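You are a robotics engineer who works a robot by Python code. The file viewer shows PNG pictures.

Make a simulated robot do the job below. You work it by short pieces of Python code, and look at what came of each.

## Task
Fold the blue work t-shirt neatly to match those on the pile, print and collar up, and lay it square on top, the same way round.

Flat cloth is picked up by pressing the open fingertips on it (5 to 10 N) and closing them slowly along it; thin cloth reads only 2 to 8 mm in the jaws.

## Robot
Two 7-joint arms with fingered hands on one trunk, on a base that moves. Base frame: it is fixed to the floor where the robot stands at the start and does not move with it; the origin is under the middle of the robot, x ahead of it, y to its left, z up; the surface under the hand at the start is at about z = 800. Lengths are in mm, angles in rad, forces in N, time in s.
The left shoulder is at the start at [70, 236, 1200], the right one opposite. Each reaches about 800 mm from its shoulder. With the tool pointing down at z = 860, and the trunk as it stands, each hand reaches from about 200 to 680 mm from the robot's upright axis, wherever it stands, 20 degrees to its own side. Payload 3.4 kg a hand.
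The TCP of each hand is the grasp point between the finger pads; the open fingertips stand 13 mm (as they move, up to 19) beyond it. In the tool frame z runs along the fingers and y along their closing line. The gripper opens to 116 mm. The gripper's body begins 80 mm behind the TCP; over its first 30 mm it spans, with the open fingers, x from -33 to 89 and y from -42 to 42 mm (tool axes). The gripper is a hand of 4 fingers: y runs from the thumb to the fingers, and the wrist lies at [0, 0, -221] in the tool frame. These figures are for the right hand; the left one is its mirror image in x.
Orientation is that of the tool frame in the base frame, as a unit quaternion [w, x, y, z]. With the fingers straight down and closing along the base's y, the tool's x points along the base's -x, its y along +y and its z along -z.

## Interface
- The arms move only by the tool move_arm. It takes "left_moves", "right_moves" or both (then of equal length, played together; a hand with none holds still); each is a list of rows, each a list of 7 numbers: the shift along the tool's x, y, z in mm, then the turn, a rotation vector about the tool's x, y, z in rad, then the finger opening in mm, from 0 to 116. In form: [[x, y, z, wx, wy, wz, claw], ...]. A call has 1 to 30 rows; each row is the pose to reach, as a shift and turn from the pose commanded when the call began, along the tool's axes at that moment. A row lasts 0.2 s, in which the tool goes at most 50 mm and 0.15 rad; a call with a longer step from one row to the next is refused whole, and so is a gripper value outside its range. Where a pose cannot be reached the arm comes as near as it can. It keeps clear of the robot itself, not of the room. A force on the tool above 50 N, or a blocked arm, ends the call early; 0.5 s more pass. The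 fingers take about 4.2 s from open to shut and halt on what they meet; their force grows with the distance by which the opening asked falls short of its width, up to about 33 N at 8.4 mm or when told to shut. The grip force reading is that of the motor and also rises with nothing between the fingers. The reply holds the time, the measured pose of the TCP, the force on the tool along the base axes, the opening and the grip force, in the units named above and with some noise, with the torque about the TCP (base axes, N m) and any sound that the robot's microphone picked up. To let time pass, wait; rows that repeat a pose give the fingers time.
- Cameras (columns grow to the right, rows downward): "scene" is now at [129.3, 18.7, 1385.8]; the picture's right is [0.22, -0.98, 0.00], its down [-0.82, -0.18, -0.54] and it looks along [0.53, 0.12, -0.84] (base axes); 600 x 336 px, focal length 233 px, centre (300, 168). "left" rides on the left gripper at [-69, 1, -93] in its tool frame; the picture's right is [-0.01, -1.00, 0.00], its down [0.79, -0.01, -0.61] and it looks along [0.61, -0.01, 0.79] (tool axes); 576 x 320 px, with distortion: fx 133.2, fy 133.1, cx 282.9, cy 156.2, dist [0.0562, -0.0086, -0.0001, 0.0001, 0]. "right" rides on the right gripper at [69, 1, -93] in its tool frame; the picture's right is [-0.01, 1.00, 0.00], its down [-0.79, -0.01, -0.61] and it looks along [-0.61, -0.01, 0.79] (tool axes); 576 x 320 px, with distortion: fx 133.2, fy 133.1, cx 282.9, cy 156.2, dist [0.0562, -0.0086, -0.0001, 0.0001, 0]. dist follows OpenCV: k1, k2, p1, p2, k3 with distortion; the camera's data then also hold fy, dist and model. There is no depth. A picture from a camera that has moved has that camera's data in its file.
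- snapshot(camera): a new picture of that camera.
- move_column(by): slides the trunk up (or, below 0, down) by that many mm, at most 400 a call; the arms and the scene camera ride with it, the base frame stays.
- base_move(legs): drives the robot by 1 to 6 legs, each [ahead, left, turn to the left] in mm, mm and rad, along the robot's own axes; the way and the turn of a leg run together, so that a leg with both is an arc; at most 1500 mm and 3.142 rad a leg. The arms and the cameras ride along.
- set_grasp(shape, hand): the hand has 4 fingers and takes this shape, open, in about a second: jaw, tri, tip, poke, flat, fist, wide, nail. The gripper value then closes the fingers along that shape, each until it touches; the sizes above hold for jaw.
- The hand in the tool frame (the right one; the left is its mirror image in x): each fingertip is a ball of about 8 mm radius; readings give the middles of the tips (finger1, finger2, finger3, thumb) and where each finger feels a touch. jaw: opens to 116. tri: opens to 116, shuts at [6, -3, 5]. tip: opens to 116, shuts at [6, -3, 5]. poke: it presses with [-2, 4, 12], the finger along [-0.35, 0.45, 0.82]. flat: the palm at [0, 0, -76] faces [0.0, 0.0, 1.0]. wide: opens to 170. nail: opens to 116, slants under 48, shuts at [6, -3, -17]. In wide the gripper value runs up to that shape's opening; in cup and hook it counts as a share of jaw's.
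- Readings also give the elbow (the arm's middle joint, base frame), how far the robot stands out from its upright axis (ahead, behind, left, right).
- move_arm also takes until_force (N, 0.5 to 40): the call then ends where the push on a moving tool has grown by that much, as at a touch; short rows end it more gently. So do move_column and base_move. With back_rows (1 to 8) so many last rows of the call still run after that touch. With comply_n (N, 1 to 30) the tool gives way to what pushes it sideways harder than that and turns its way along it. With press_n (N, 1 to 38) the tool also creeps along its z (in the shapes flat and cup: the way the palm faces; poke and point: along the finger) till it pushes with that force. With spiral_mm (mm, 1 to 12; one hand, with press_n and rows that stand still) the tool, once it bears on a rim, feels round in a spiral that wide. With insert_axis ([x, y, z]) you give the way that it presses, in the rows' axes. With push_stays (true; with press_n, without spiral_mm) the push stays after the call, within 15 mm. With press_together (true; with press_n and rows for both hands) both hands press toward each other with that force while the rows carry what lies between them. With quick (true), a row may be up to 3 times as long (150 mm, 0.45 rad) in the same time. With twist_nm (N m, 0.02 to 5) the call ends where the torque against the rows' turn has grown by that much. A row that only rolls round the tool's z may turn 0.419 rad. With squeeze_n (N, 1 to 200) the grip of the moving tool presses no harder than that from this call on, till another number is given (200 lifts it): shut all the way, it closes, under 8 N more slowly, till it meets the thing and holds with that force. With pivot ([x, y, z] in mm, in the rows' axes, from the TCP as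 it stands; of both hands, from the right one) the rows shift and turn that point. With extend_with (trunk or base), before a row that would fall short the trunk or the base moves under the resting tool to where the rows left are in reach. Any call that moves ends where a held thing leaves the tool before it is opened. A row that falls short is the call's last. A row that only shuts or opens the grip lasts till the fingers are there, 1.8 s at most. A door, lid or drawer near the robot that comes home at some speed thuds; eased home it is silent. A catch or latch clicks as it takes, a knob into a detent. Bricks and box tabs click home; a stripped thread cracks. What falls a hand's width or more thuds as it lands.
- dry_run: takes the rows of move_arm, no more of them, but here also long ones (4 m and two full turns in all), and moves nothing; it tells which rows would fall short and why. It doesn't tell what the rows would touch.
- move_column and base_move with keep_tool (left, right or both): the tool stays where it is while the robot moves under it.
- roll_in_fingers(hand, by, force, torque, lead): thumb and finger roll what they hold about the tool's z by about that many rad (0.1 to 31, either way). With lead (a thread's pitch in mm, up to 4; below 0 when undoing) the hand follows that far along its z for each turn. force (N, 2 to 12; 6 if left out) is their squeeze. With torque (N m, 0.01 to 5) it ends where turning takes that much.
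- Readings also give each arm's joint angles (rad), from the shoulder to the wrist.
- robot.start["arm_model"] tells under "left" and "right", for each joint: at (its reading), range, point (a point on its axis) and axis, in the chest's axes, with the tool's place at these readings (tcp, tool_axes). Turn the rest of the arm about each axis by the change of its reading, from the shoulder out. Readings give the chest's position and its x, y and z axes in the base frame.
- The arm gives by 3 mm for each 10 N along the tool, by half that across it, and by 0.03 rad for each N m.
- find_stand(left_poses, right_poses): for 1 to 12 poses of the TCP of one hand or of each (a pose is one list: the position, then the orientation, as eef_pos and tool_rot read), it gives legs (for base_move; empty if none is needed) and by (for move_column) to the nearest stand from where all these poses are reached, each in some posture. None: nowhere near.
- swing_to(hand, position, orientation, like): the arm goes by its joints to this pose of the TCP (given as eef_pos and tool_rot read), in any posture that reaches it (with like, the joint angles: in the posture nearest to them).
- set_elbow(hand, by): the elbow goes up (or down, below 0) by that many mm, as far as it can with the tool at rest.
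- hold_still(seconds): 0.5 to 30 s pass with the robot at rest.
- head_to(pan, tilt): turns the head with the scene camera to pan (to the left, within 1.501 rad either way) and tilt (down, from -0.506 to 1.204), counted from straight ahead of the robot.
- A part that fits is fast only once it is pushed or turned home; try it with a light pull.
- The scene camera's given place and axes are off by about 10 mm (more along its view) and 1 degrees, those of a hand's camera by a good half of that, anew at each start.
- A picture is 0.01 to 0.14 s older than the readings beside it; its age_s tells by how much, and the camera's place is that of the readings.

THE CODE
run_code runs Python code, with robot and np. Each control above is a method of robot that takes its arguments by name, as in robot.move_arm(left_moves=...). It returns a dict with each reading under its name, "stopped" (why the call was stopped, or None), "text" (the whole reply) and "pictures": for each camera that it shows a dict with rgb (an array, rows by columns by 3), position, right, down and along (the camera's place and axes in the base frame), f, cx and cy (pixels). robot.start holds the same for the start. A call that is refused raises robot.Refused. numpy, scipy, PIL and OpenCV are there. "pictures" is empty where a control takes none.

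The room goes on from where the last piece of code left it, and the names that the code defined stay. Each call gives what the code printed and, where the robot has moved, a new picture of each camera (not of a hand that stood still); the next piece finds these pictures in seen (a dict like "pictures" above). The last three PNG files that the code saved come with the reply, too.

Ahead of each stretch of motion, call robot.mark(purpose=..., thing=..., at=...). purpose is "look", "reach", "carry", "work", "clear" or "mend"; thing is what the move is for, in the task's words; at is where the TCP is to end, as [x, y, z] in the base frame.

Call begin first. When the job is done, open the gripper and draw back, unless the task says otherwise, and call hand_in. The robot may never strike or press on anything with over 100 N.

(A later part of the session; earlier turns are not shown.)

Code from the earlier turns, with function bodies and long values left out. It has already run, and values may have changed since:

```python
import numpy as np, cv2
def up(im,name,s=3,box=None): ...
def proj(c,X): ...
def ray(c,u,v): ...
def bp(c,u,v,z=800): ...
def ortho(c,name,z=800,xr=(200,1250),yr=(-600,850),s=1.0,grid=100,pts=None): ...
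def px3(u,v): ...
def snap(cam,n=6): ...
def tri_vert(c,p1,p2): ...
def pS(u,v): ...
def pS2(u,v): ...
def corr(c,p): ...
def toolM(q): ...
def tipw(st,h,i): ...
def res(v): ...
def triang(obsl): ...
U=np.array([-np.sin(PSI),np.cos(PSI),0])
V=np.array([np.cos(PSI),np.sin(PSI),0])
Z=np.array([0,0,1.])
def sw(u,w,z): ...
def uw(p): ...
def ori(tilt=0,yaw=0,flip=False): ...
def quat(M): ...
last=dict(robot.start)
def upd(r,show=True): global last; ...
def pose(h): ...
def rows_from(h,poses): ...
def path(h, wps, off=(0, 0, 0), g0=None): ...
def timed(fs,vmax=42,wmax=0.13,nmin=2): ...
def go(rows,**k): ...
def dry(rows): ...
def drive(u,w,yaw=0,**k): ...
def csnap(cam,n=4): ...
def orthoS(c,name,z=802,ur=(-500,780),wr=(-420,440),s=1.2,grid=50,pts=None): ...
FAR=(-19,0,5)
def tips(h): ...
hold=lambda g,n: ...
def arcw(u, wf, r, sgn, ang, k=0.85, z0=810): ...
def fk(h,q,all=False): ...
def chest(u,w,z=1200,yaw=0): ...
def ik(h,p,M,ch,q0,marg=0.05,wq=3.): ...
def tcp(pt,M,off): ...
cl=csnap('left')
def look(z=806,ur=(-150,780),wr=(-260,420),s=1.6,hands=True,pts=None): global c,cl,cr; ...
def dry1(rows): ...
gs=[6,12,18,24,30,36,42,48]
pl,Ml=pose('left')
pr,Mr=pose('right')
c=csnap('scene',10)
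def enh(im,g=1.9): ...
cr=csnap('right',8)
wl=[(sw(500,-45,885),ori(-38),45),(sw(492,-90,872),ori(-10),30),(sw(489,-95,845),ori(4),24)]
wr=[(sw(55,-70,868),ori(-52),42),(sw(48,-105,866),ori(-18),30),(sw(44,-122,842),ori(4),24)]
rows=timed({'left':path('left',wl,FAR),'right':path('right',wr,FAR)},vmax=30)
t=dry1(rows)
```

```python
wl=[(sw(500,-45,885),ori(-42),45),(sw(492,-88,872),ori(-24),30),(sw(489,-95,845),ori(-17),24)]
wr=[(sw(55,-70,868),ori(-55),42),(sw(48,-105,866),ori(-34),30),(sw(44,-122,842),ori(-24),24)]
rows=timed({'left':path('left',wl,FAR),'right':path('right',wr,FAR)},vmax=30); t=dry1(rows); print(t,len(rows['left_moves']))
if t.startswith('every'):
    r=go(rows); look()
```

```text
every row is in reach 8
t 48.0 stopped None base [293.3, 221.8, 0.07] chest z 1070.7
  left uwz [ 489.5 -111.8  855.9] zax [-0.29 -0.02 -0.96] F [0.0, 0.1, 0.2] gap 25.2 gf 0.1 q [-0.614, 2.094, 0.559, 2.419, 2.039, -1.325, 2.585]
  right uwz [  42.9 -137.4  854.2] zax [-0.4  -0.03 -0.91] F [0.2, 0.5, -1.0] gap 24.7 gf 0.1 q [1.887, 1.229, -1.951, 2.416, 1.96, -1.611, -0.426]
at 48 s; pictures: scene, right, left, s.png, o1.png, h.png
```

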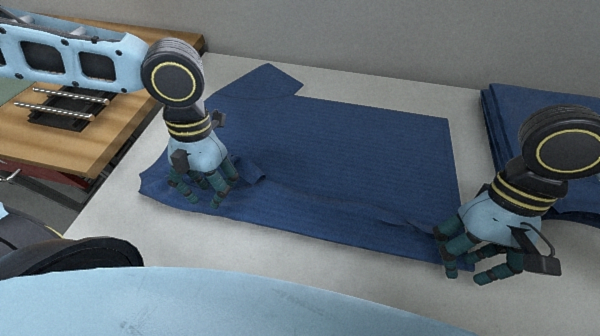

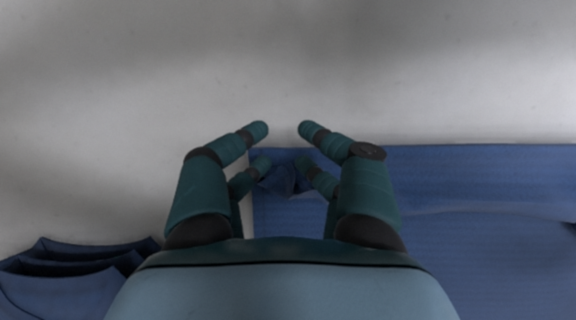

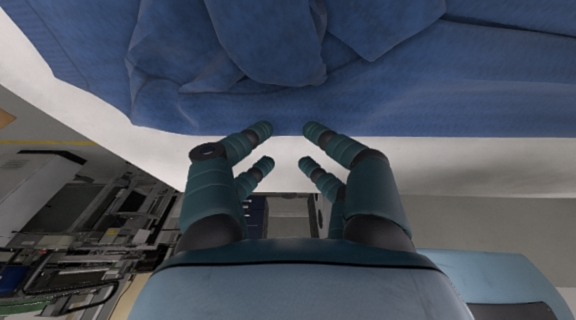

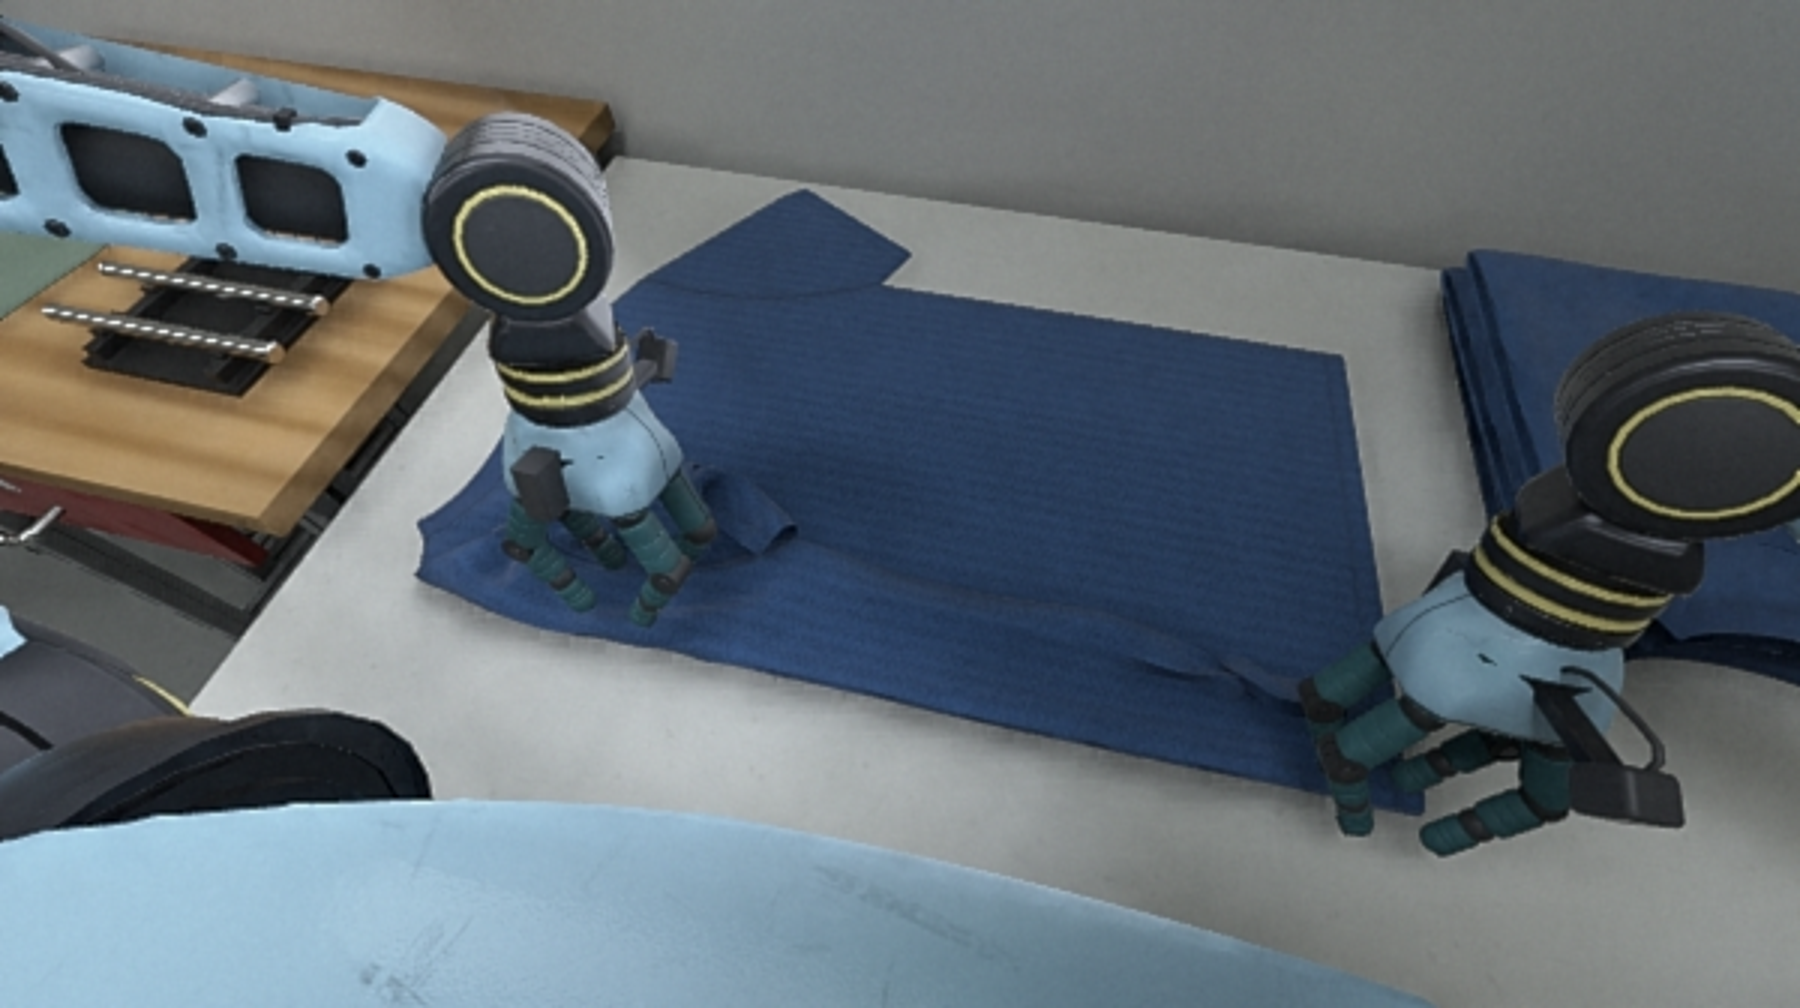

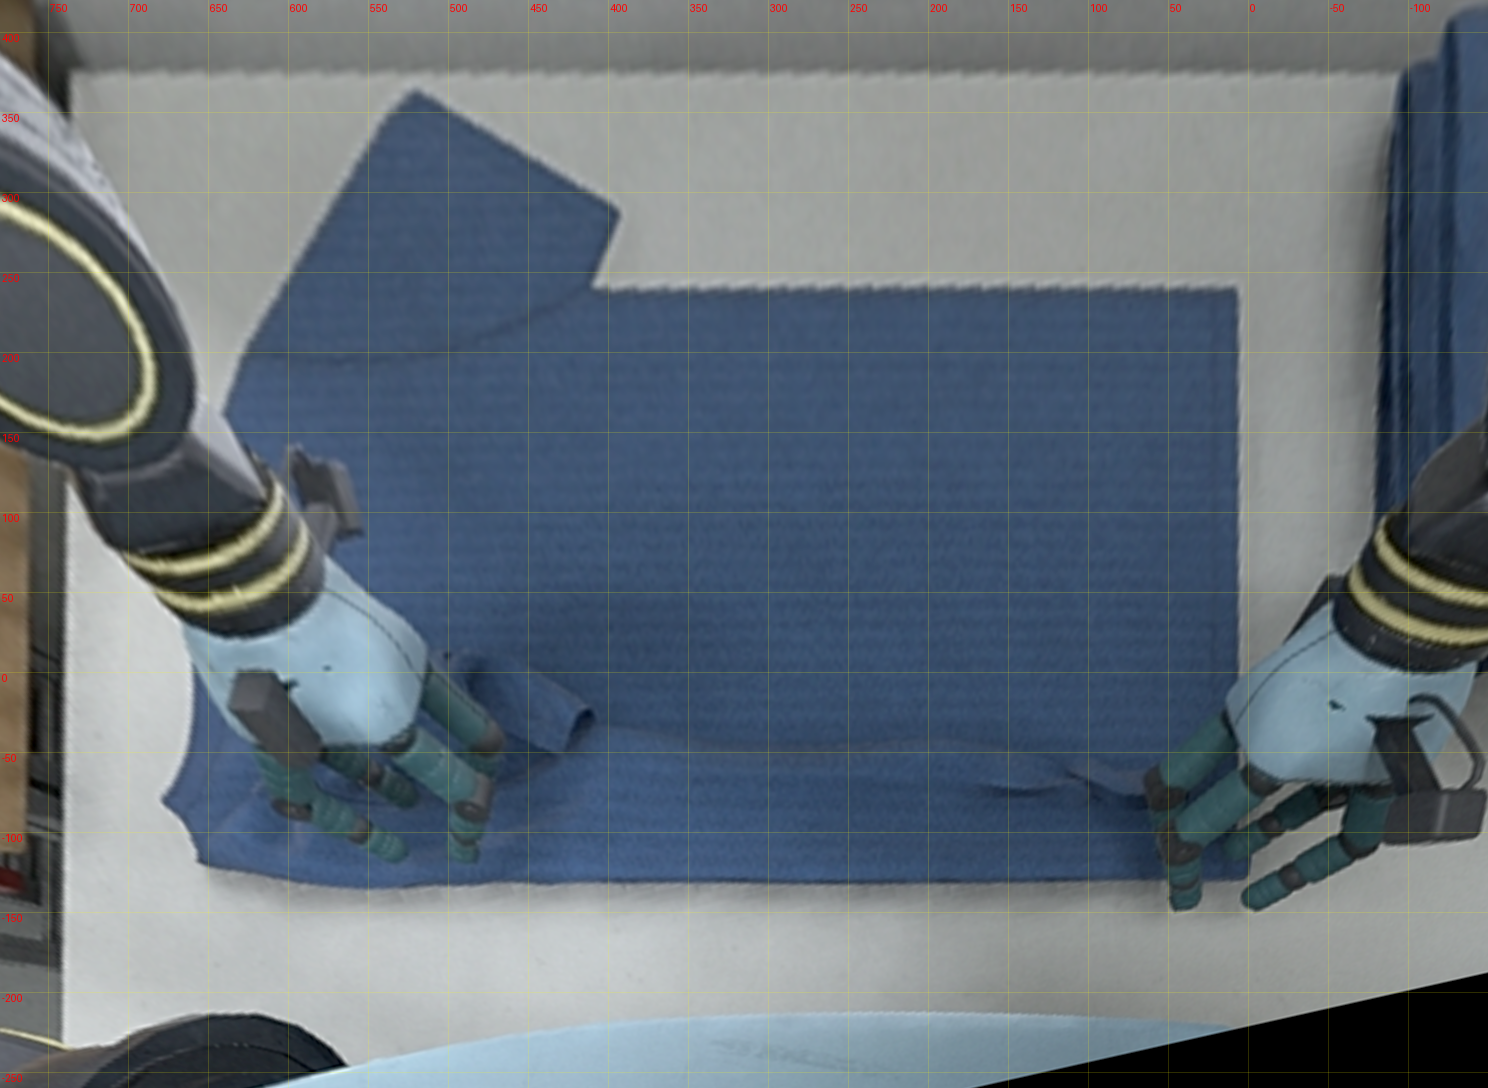

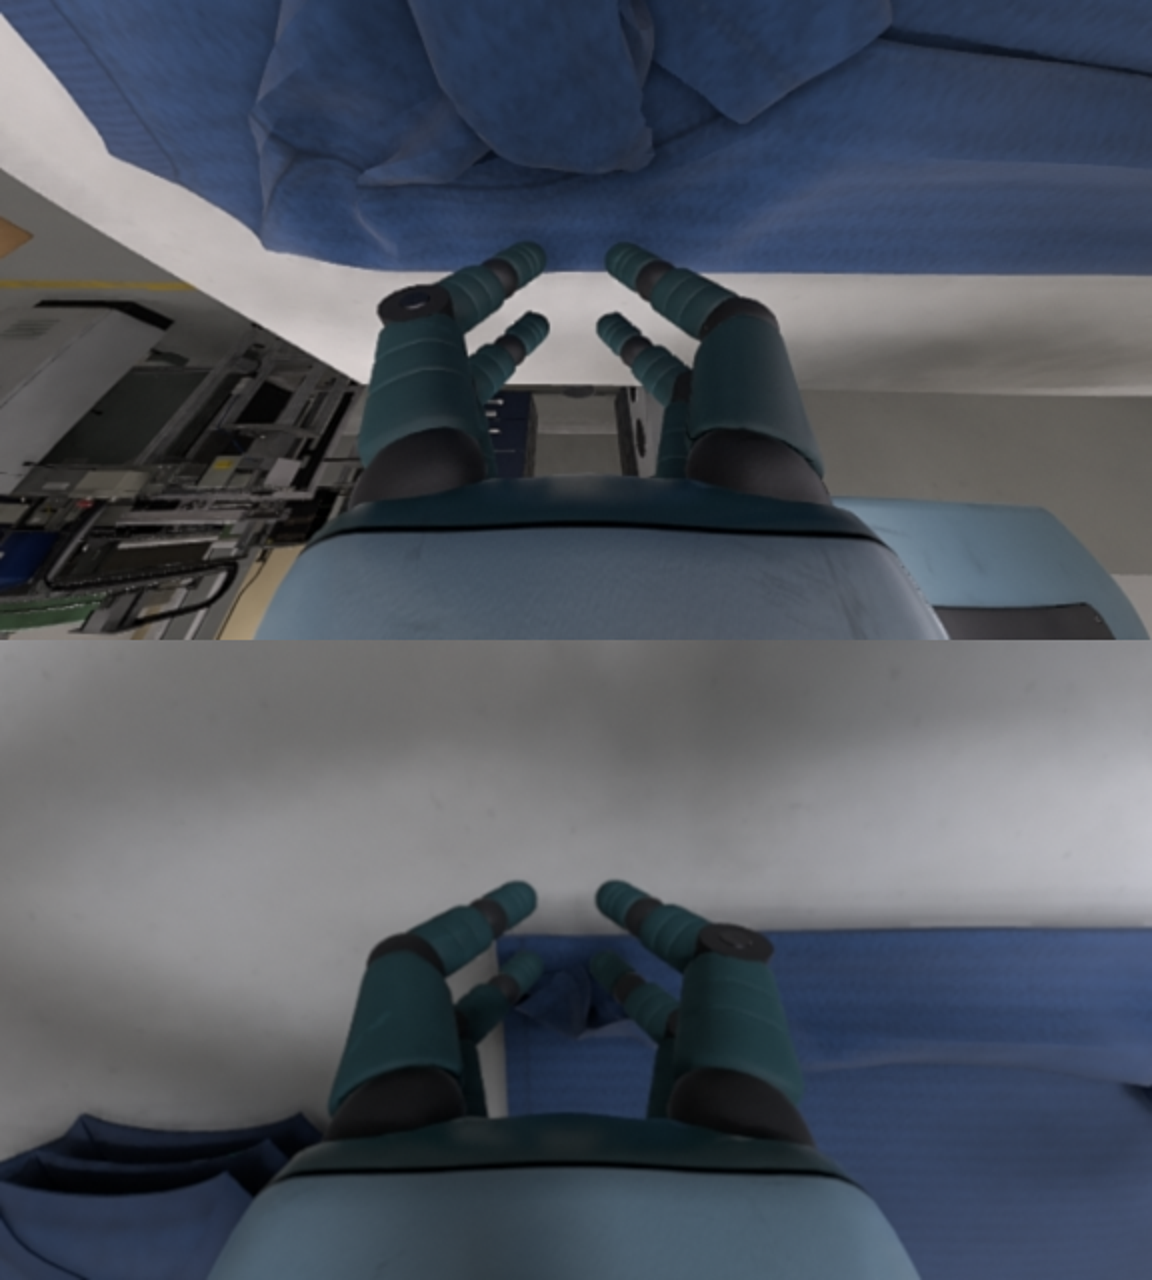

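```python
def p2(u,v): return ((u+.5)/2-.5,(v+.5)/2-.5)
print('cuff corner',uw(triang([(cl,p2(745,122)),(c,px3(757,553))])).round())
print('corner sh',uw(triang([(cl,p2(263,243)),(c,px3(415,574))])).round())
print('neck',uw(triang([(cl,p2(105,152)),(c,px3(416,524))])).round())
def pz(u,v): return ((u+.5)/10-.5+130,(v+.5)/10-.5+130)
print('tip',uw(triang([(cl,p2(650,160)),(c,pz(1030,575))])).round())
print('edge fold',uw(triang([(cl,p2(360,182)),(c,pz(540,490))])).round())
print('seam',uw(triang([(cl,p2(255,118)),(c,pz(468,405))])).round())
cr=csnap('right',8); up(enh(cr['rgb'],1.8),'r.png',8,(220,120,400,220)); up(enh(cl['rgb'],1.5),'l.png',4,(100,0,500,160))
```

```text
cuff corner [428. -56. 816.]
corner sh [ 653. -119.  808.]
neck [686. -79. 799.]
tip [461. -69. 818.]
edge fold [570. -76. 821.]
seam [597. -58. 815.]
at 48 s; pictures: r.png, l.png
```

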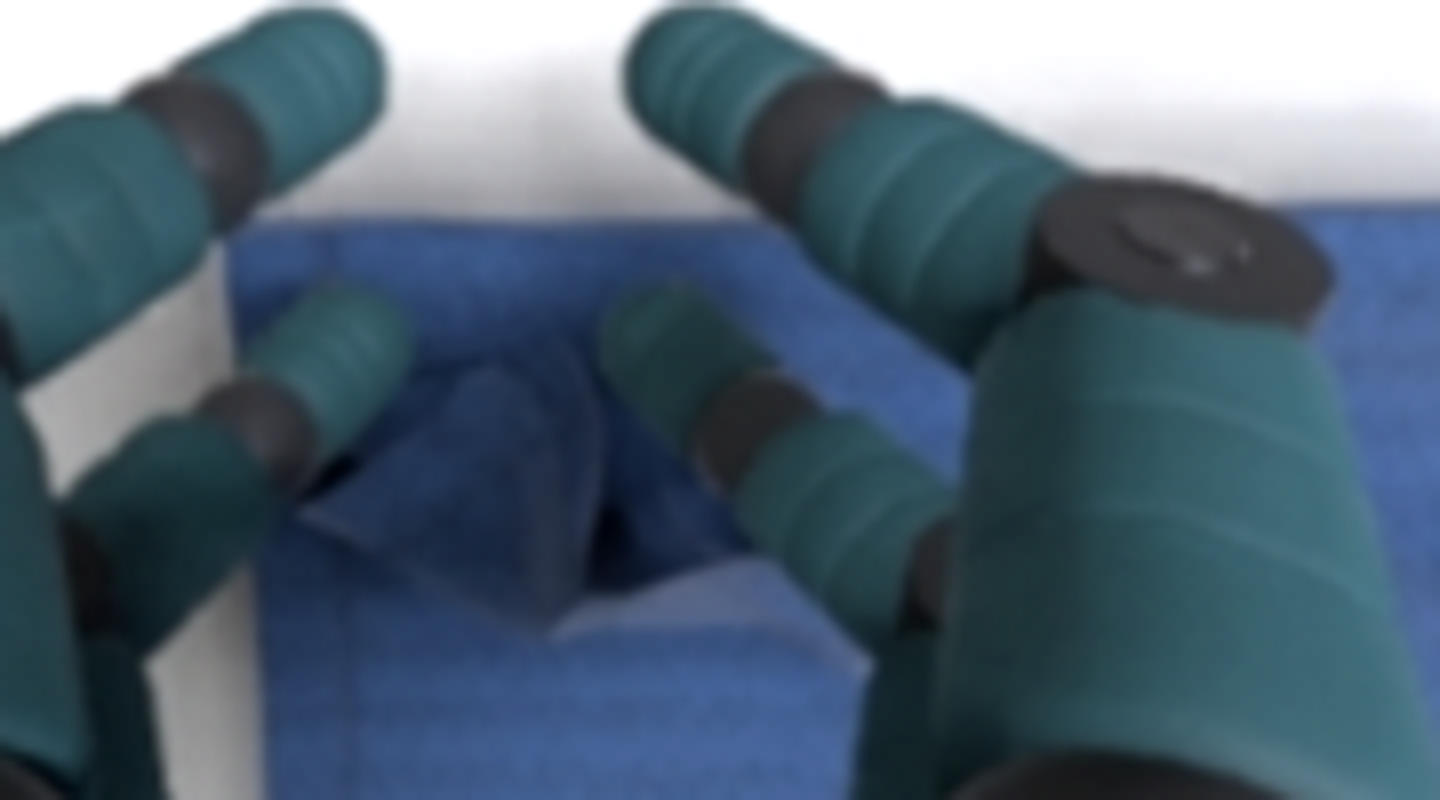

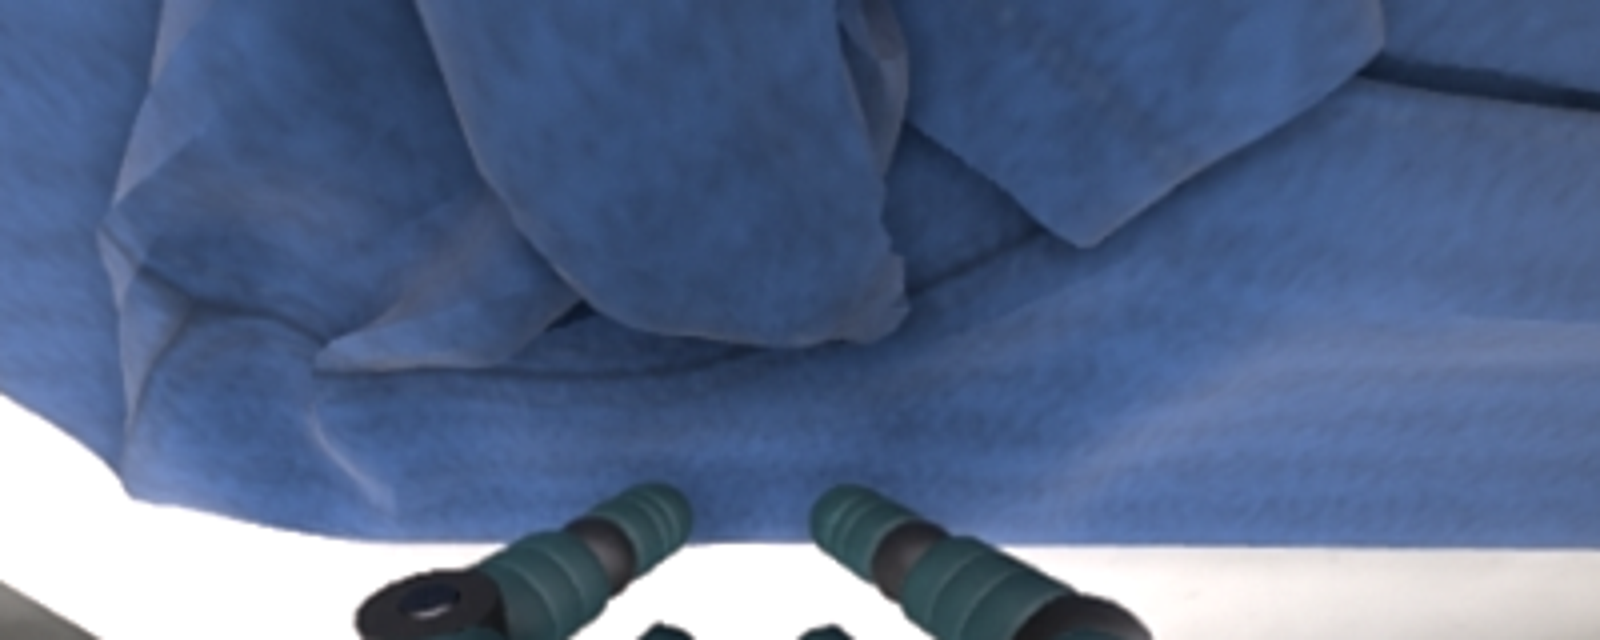

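```python
robot.mark(purpose='work',thing='blue work t-shirt (smooth near flap)',at=sw(512,85,828).round().tolist())
wl=[(sw(490,-86,823),ori(-15),22),(sw(494,-30,820),ori(-6),22),(sw(503,35,818),ori(0),26),(sw(512,105,818),ori(2),30)]
wr=[(sw(40,-118,826),ori(-23),16),(sw(39,-88,819),ori(-15),16),(sw(37,-52,816),ori(-8),20),(sw(35,-10,816),ori(-4),24)]
rows=timed({'left':path('left',wl,FAR),'right':path('right',wr,FAR)},vmax=17); t=dry1(rows); print(t,len(rows['left_moves']))
if t.startswith('every'):
    r=go(rows); look()
```

```text
every row is in reach 15
t 51.7 stopped None base [293.3, 221.8, 0.07] chest z 1069.5
  left uwz [511.5  86.  821.3] zax [ 0.03  0.   -1.  ] F [-1.0, -0.3, 0.4] gap 28.1 gf 0.1 q [-0.908, 2.335, 0.66, 1.883, 1.885, -1.068, 2.363]
  right uwz [ 35.  -28.5 822.2] zax [-0.07 -0.   -1.  ] F [-0.8, 0.3, -0.2] gap 23.9 gf 0.0 q [1.869, 1.173, -1.981, 2.276, 1.634, -1.429, -0.504]
at 52 s; pictures: scene, right, left, s.png, o1.png, h.png
```

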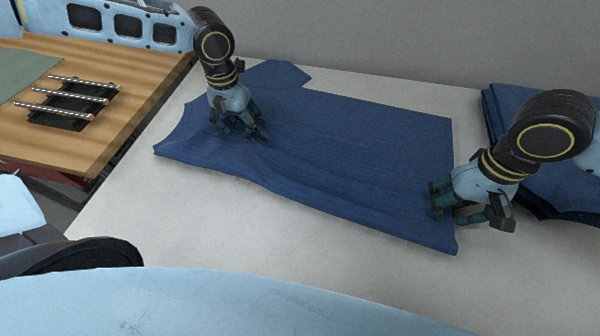

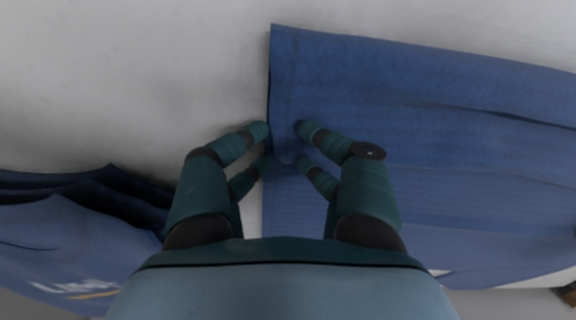

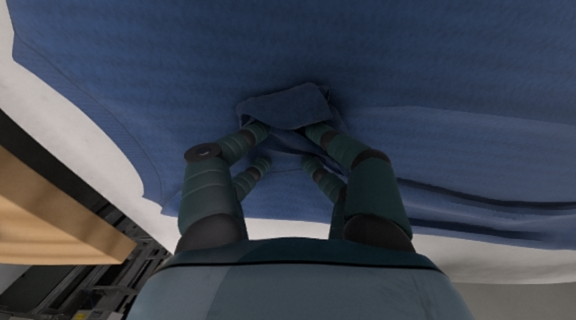

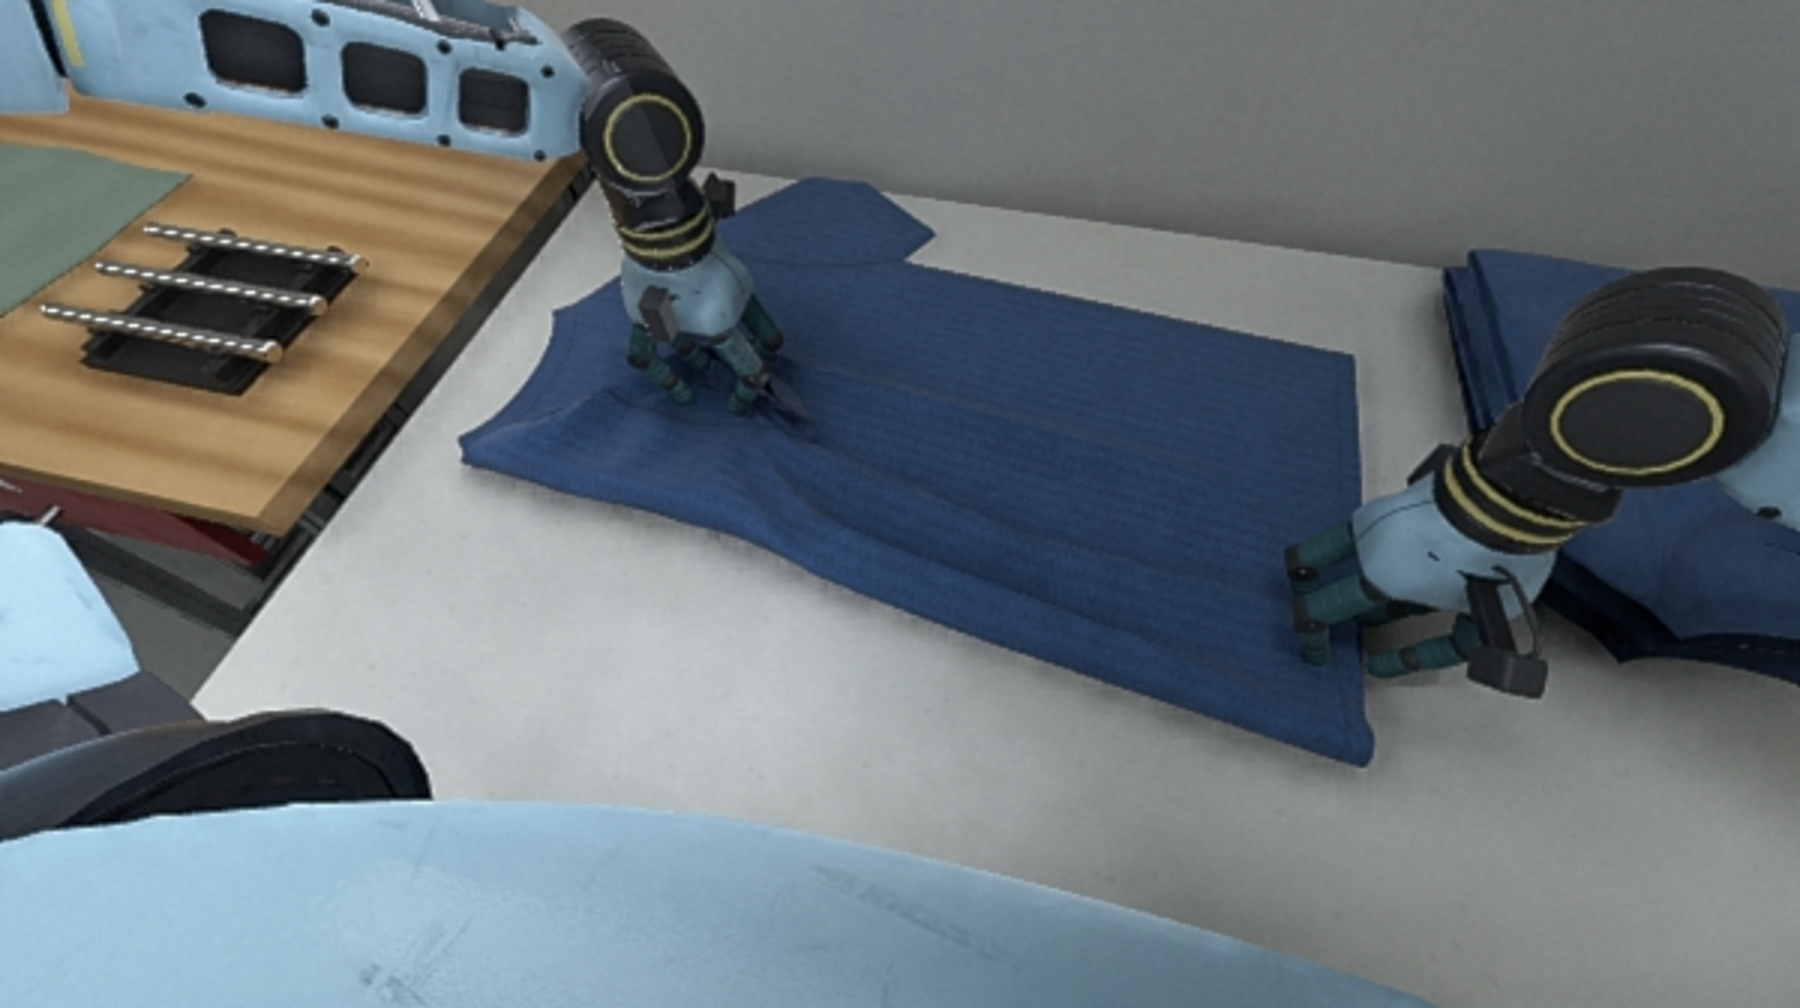

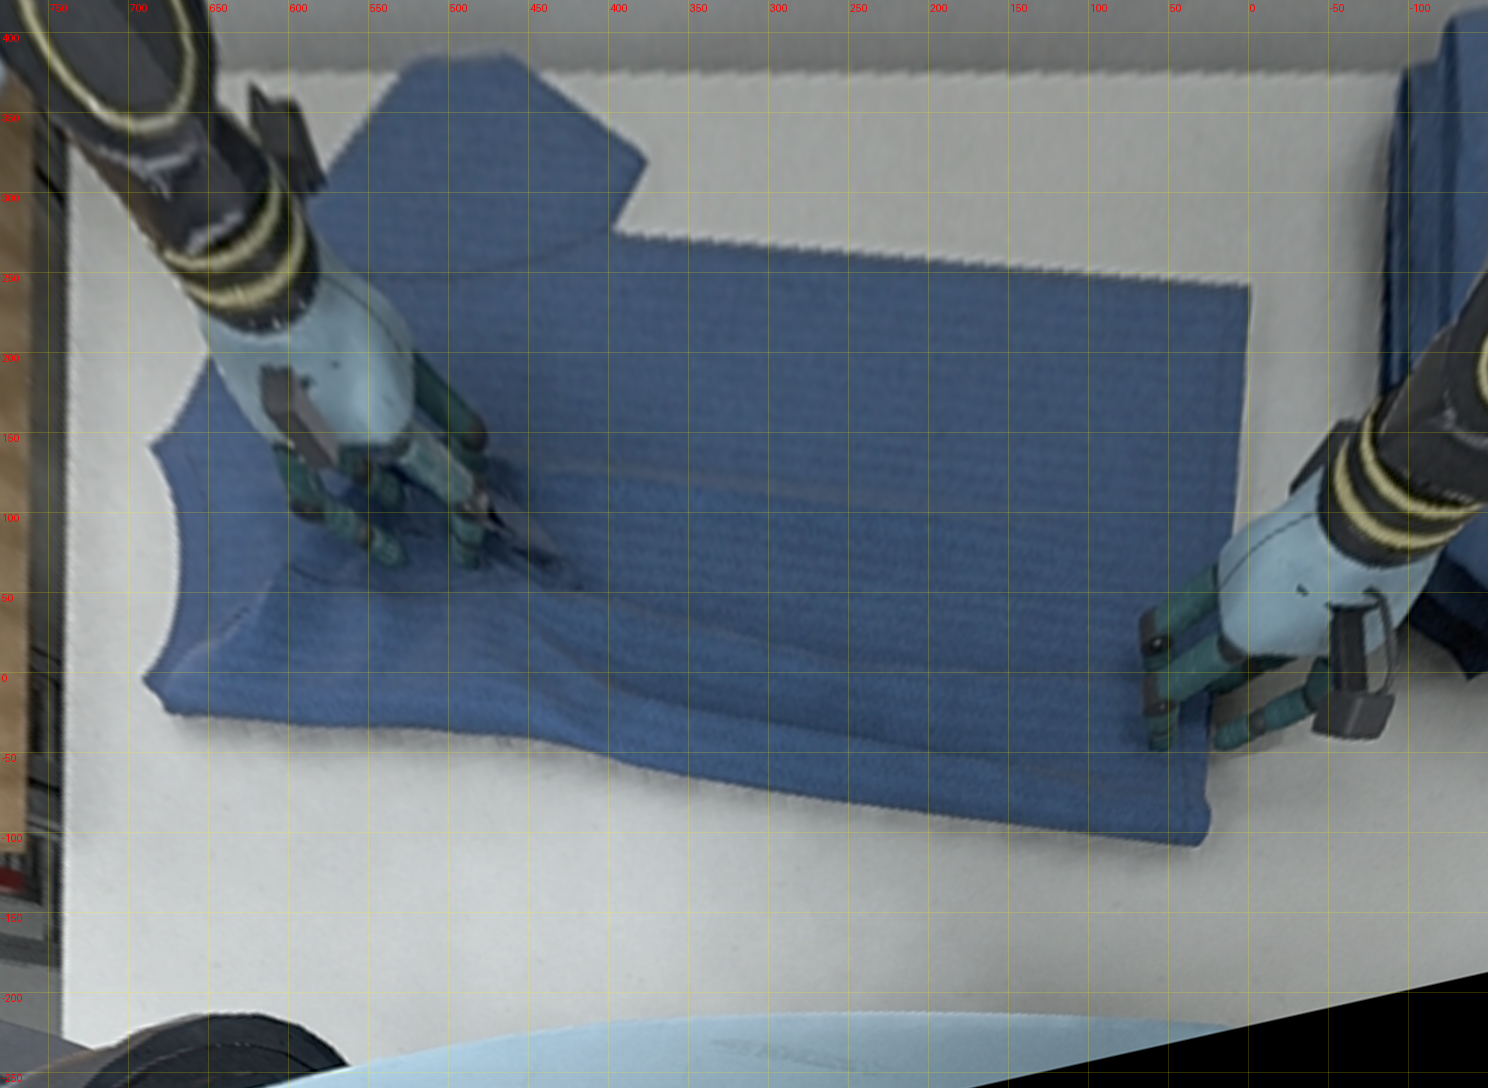

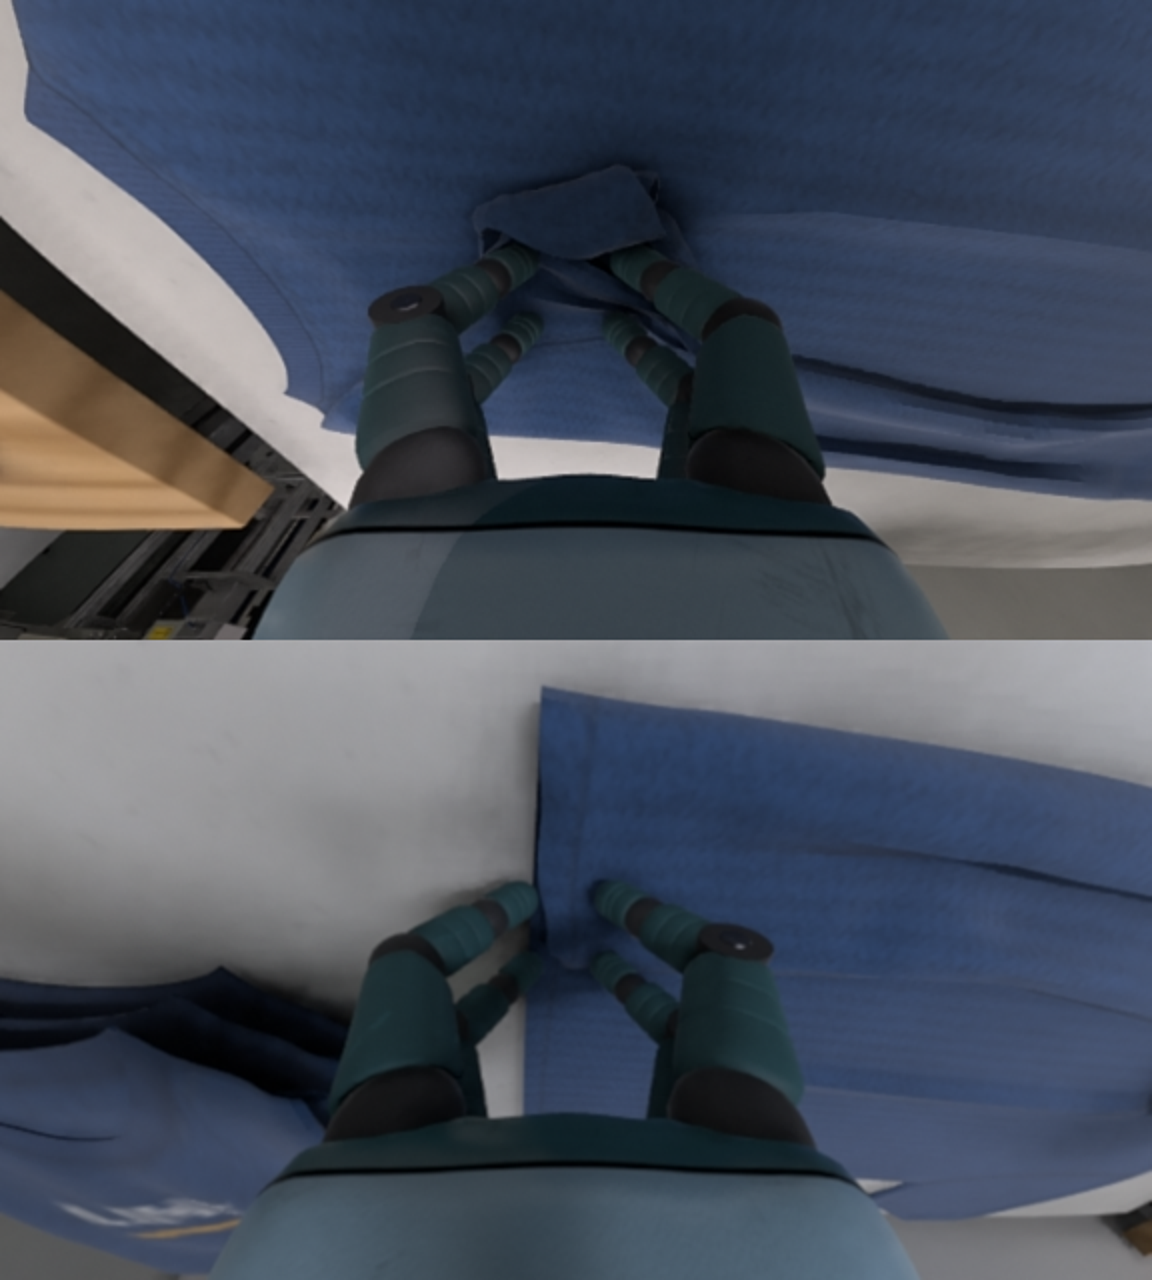

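```python
robot.mark(purpose='mend',thing='blue work t-shirt (open the curled sleeve)',at=sw(510,90,842).round().tolist())
pl,Ml=pose('left')
N=14
ps=[(pl+Z*min(20,2+1.5*i)+V*0.3*i-U*0.15*i,Ml,min(104,28+5.5*(i+1))) for i in range(N)]
fr=path('right',[(sw(35,-14,850),ori(-4),24),(sw(70,-40,880),ori(-8),24)],FAR)
rows={'left_moves':rows_from('left',ps),'right_moves':rows_from('right',[fr(2*min(1,(i+1)/10)) for i in range(N)])}
t=dry1(rows); print(t)
r=go(rows); look()
```

```text
every row is in reach
t 54.7 stopped None base [293.3, 221.8, 0.07] chest z 1069.5
  left uwz [510.1  89.  841.6] zax [ 0.03  0.01 -1.  ] F [-0.3, -0.3, -0.3] gap 106.3 gf 0.0 q [-0.869, 2.334, 0.677, 1.876, 1.92, -1.114, 2.347]
  right uwz [ 70.4 -58.4 887.7] zax [-0.14 -0.01 -0.99] F [0.4, 0.0, -0.8] gap 23.9 gf 0.1 q [1.96, 1.086, -1.833, 2.32, 1.885, -1.566, -0.363]
at 55 s; pictures: scene, right, left, s.png, o1.png, h.png
```

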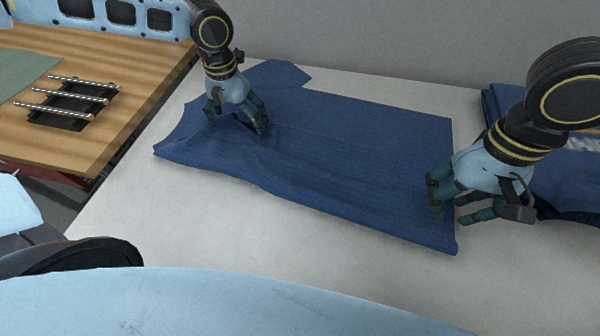

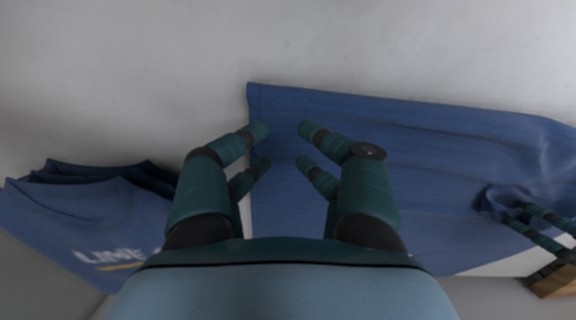

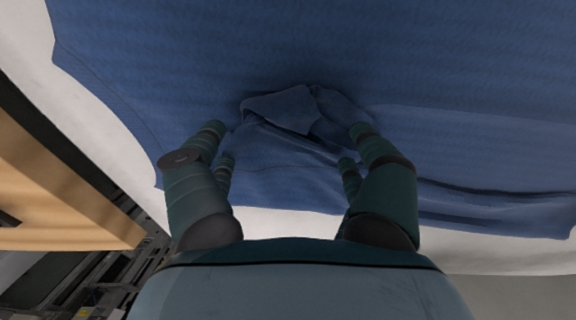

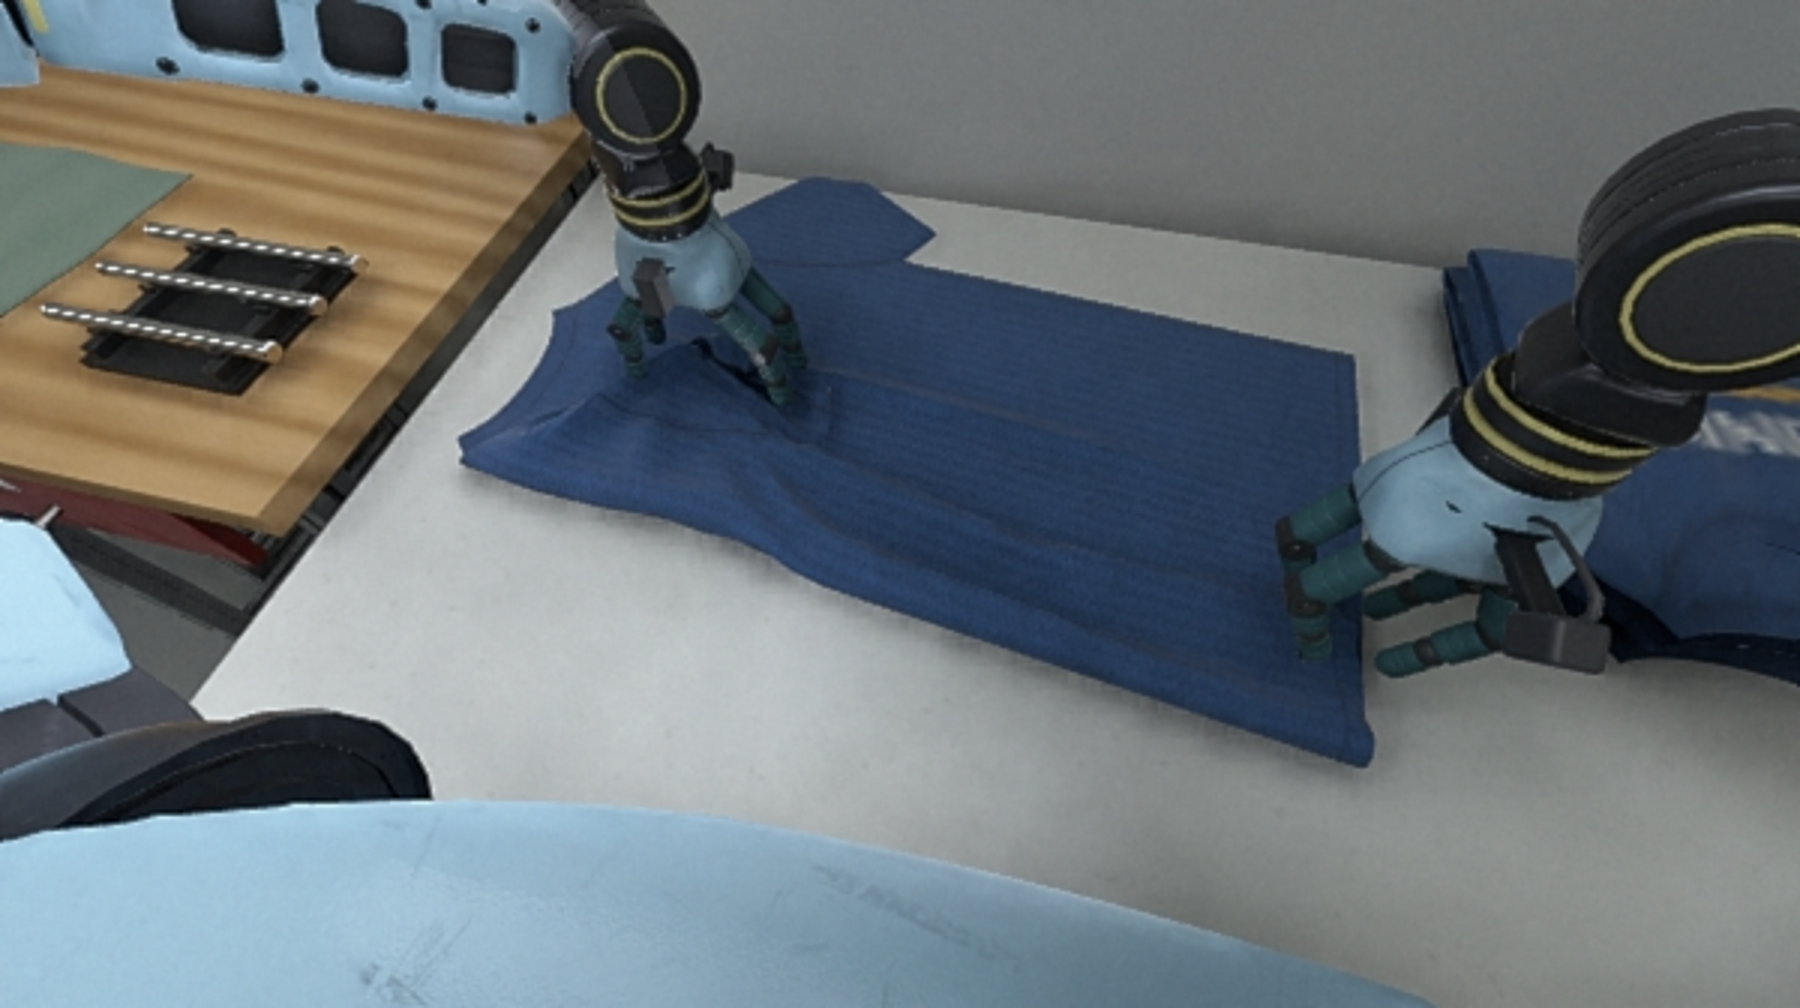

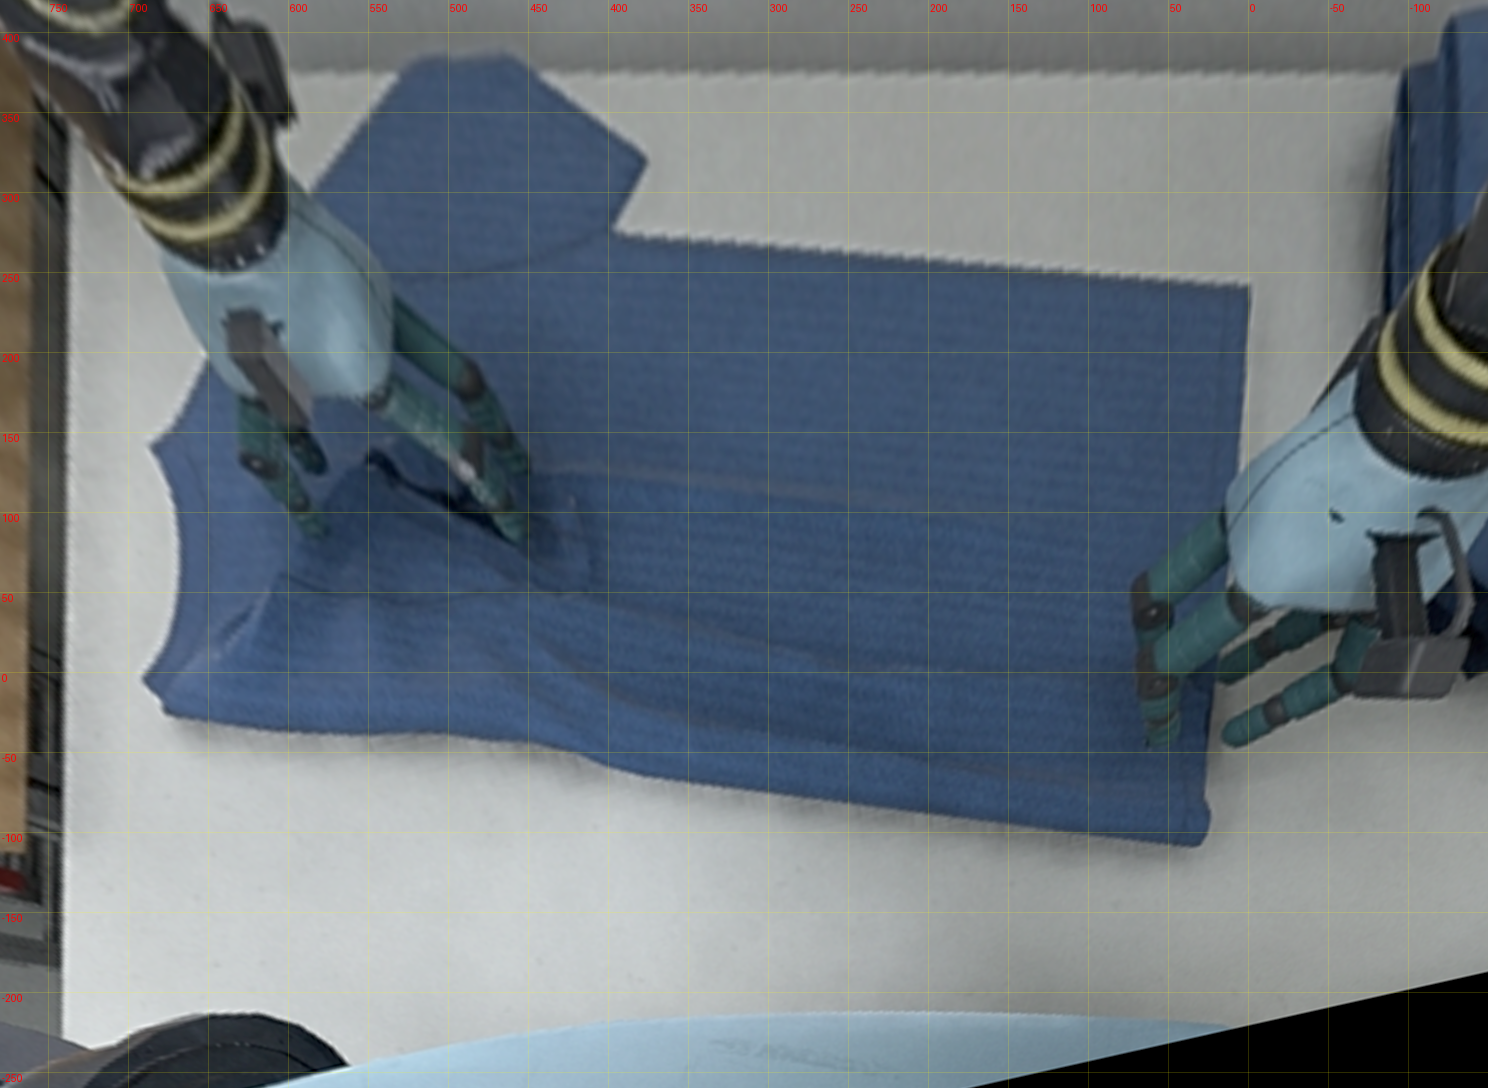

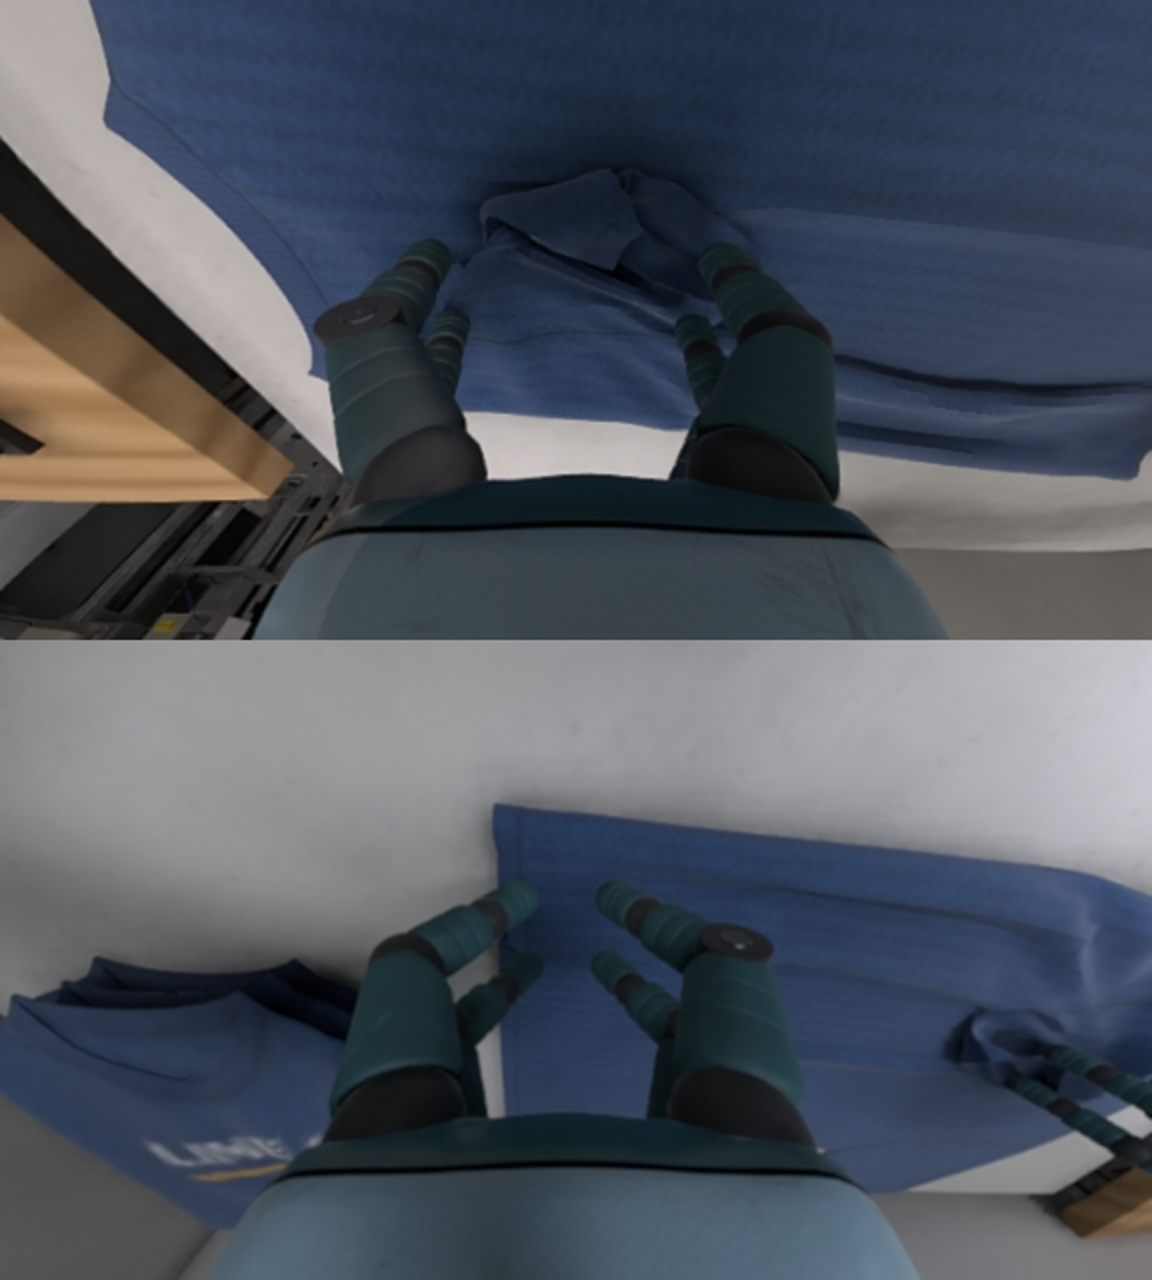

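```python
cl=csnap('left',12); up(enh(cl['rgb'],2.2),'l.png',9,(210,60,400,190))
c=csnap('scene',10); up(enh(c['rgb']),'s.png',11,(170,90,310,180))
cr=csnap('right',8); up(enh(cr['rgb'],1.6),'r.png',10,(440,130,576,250))
```

```text
at 55 s; pictures: l.png, s.png, r.png
```

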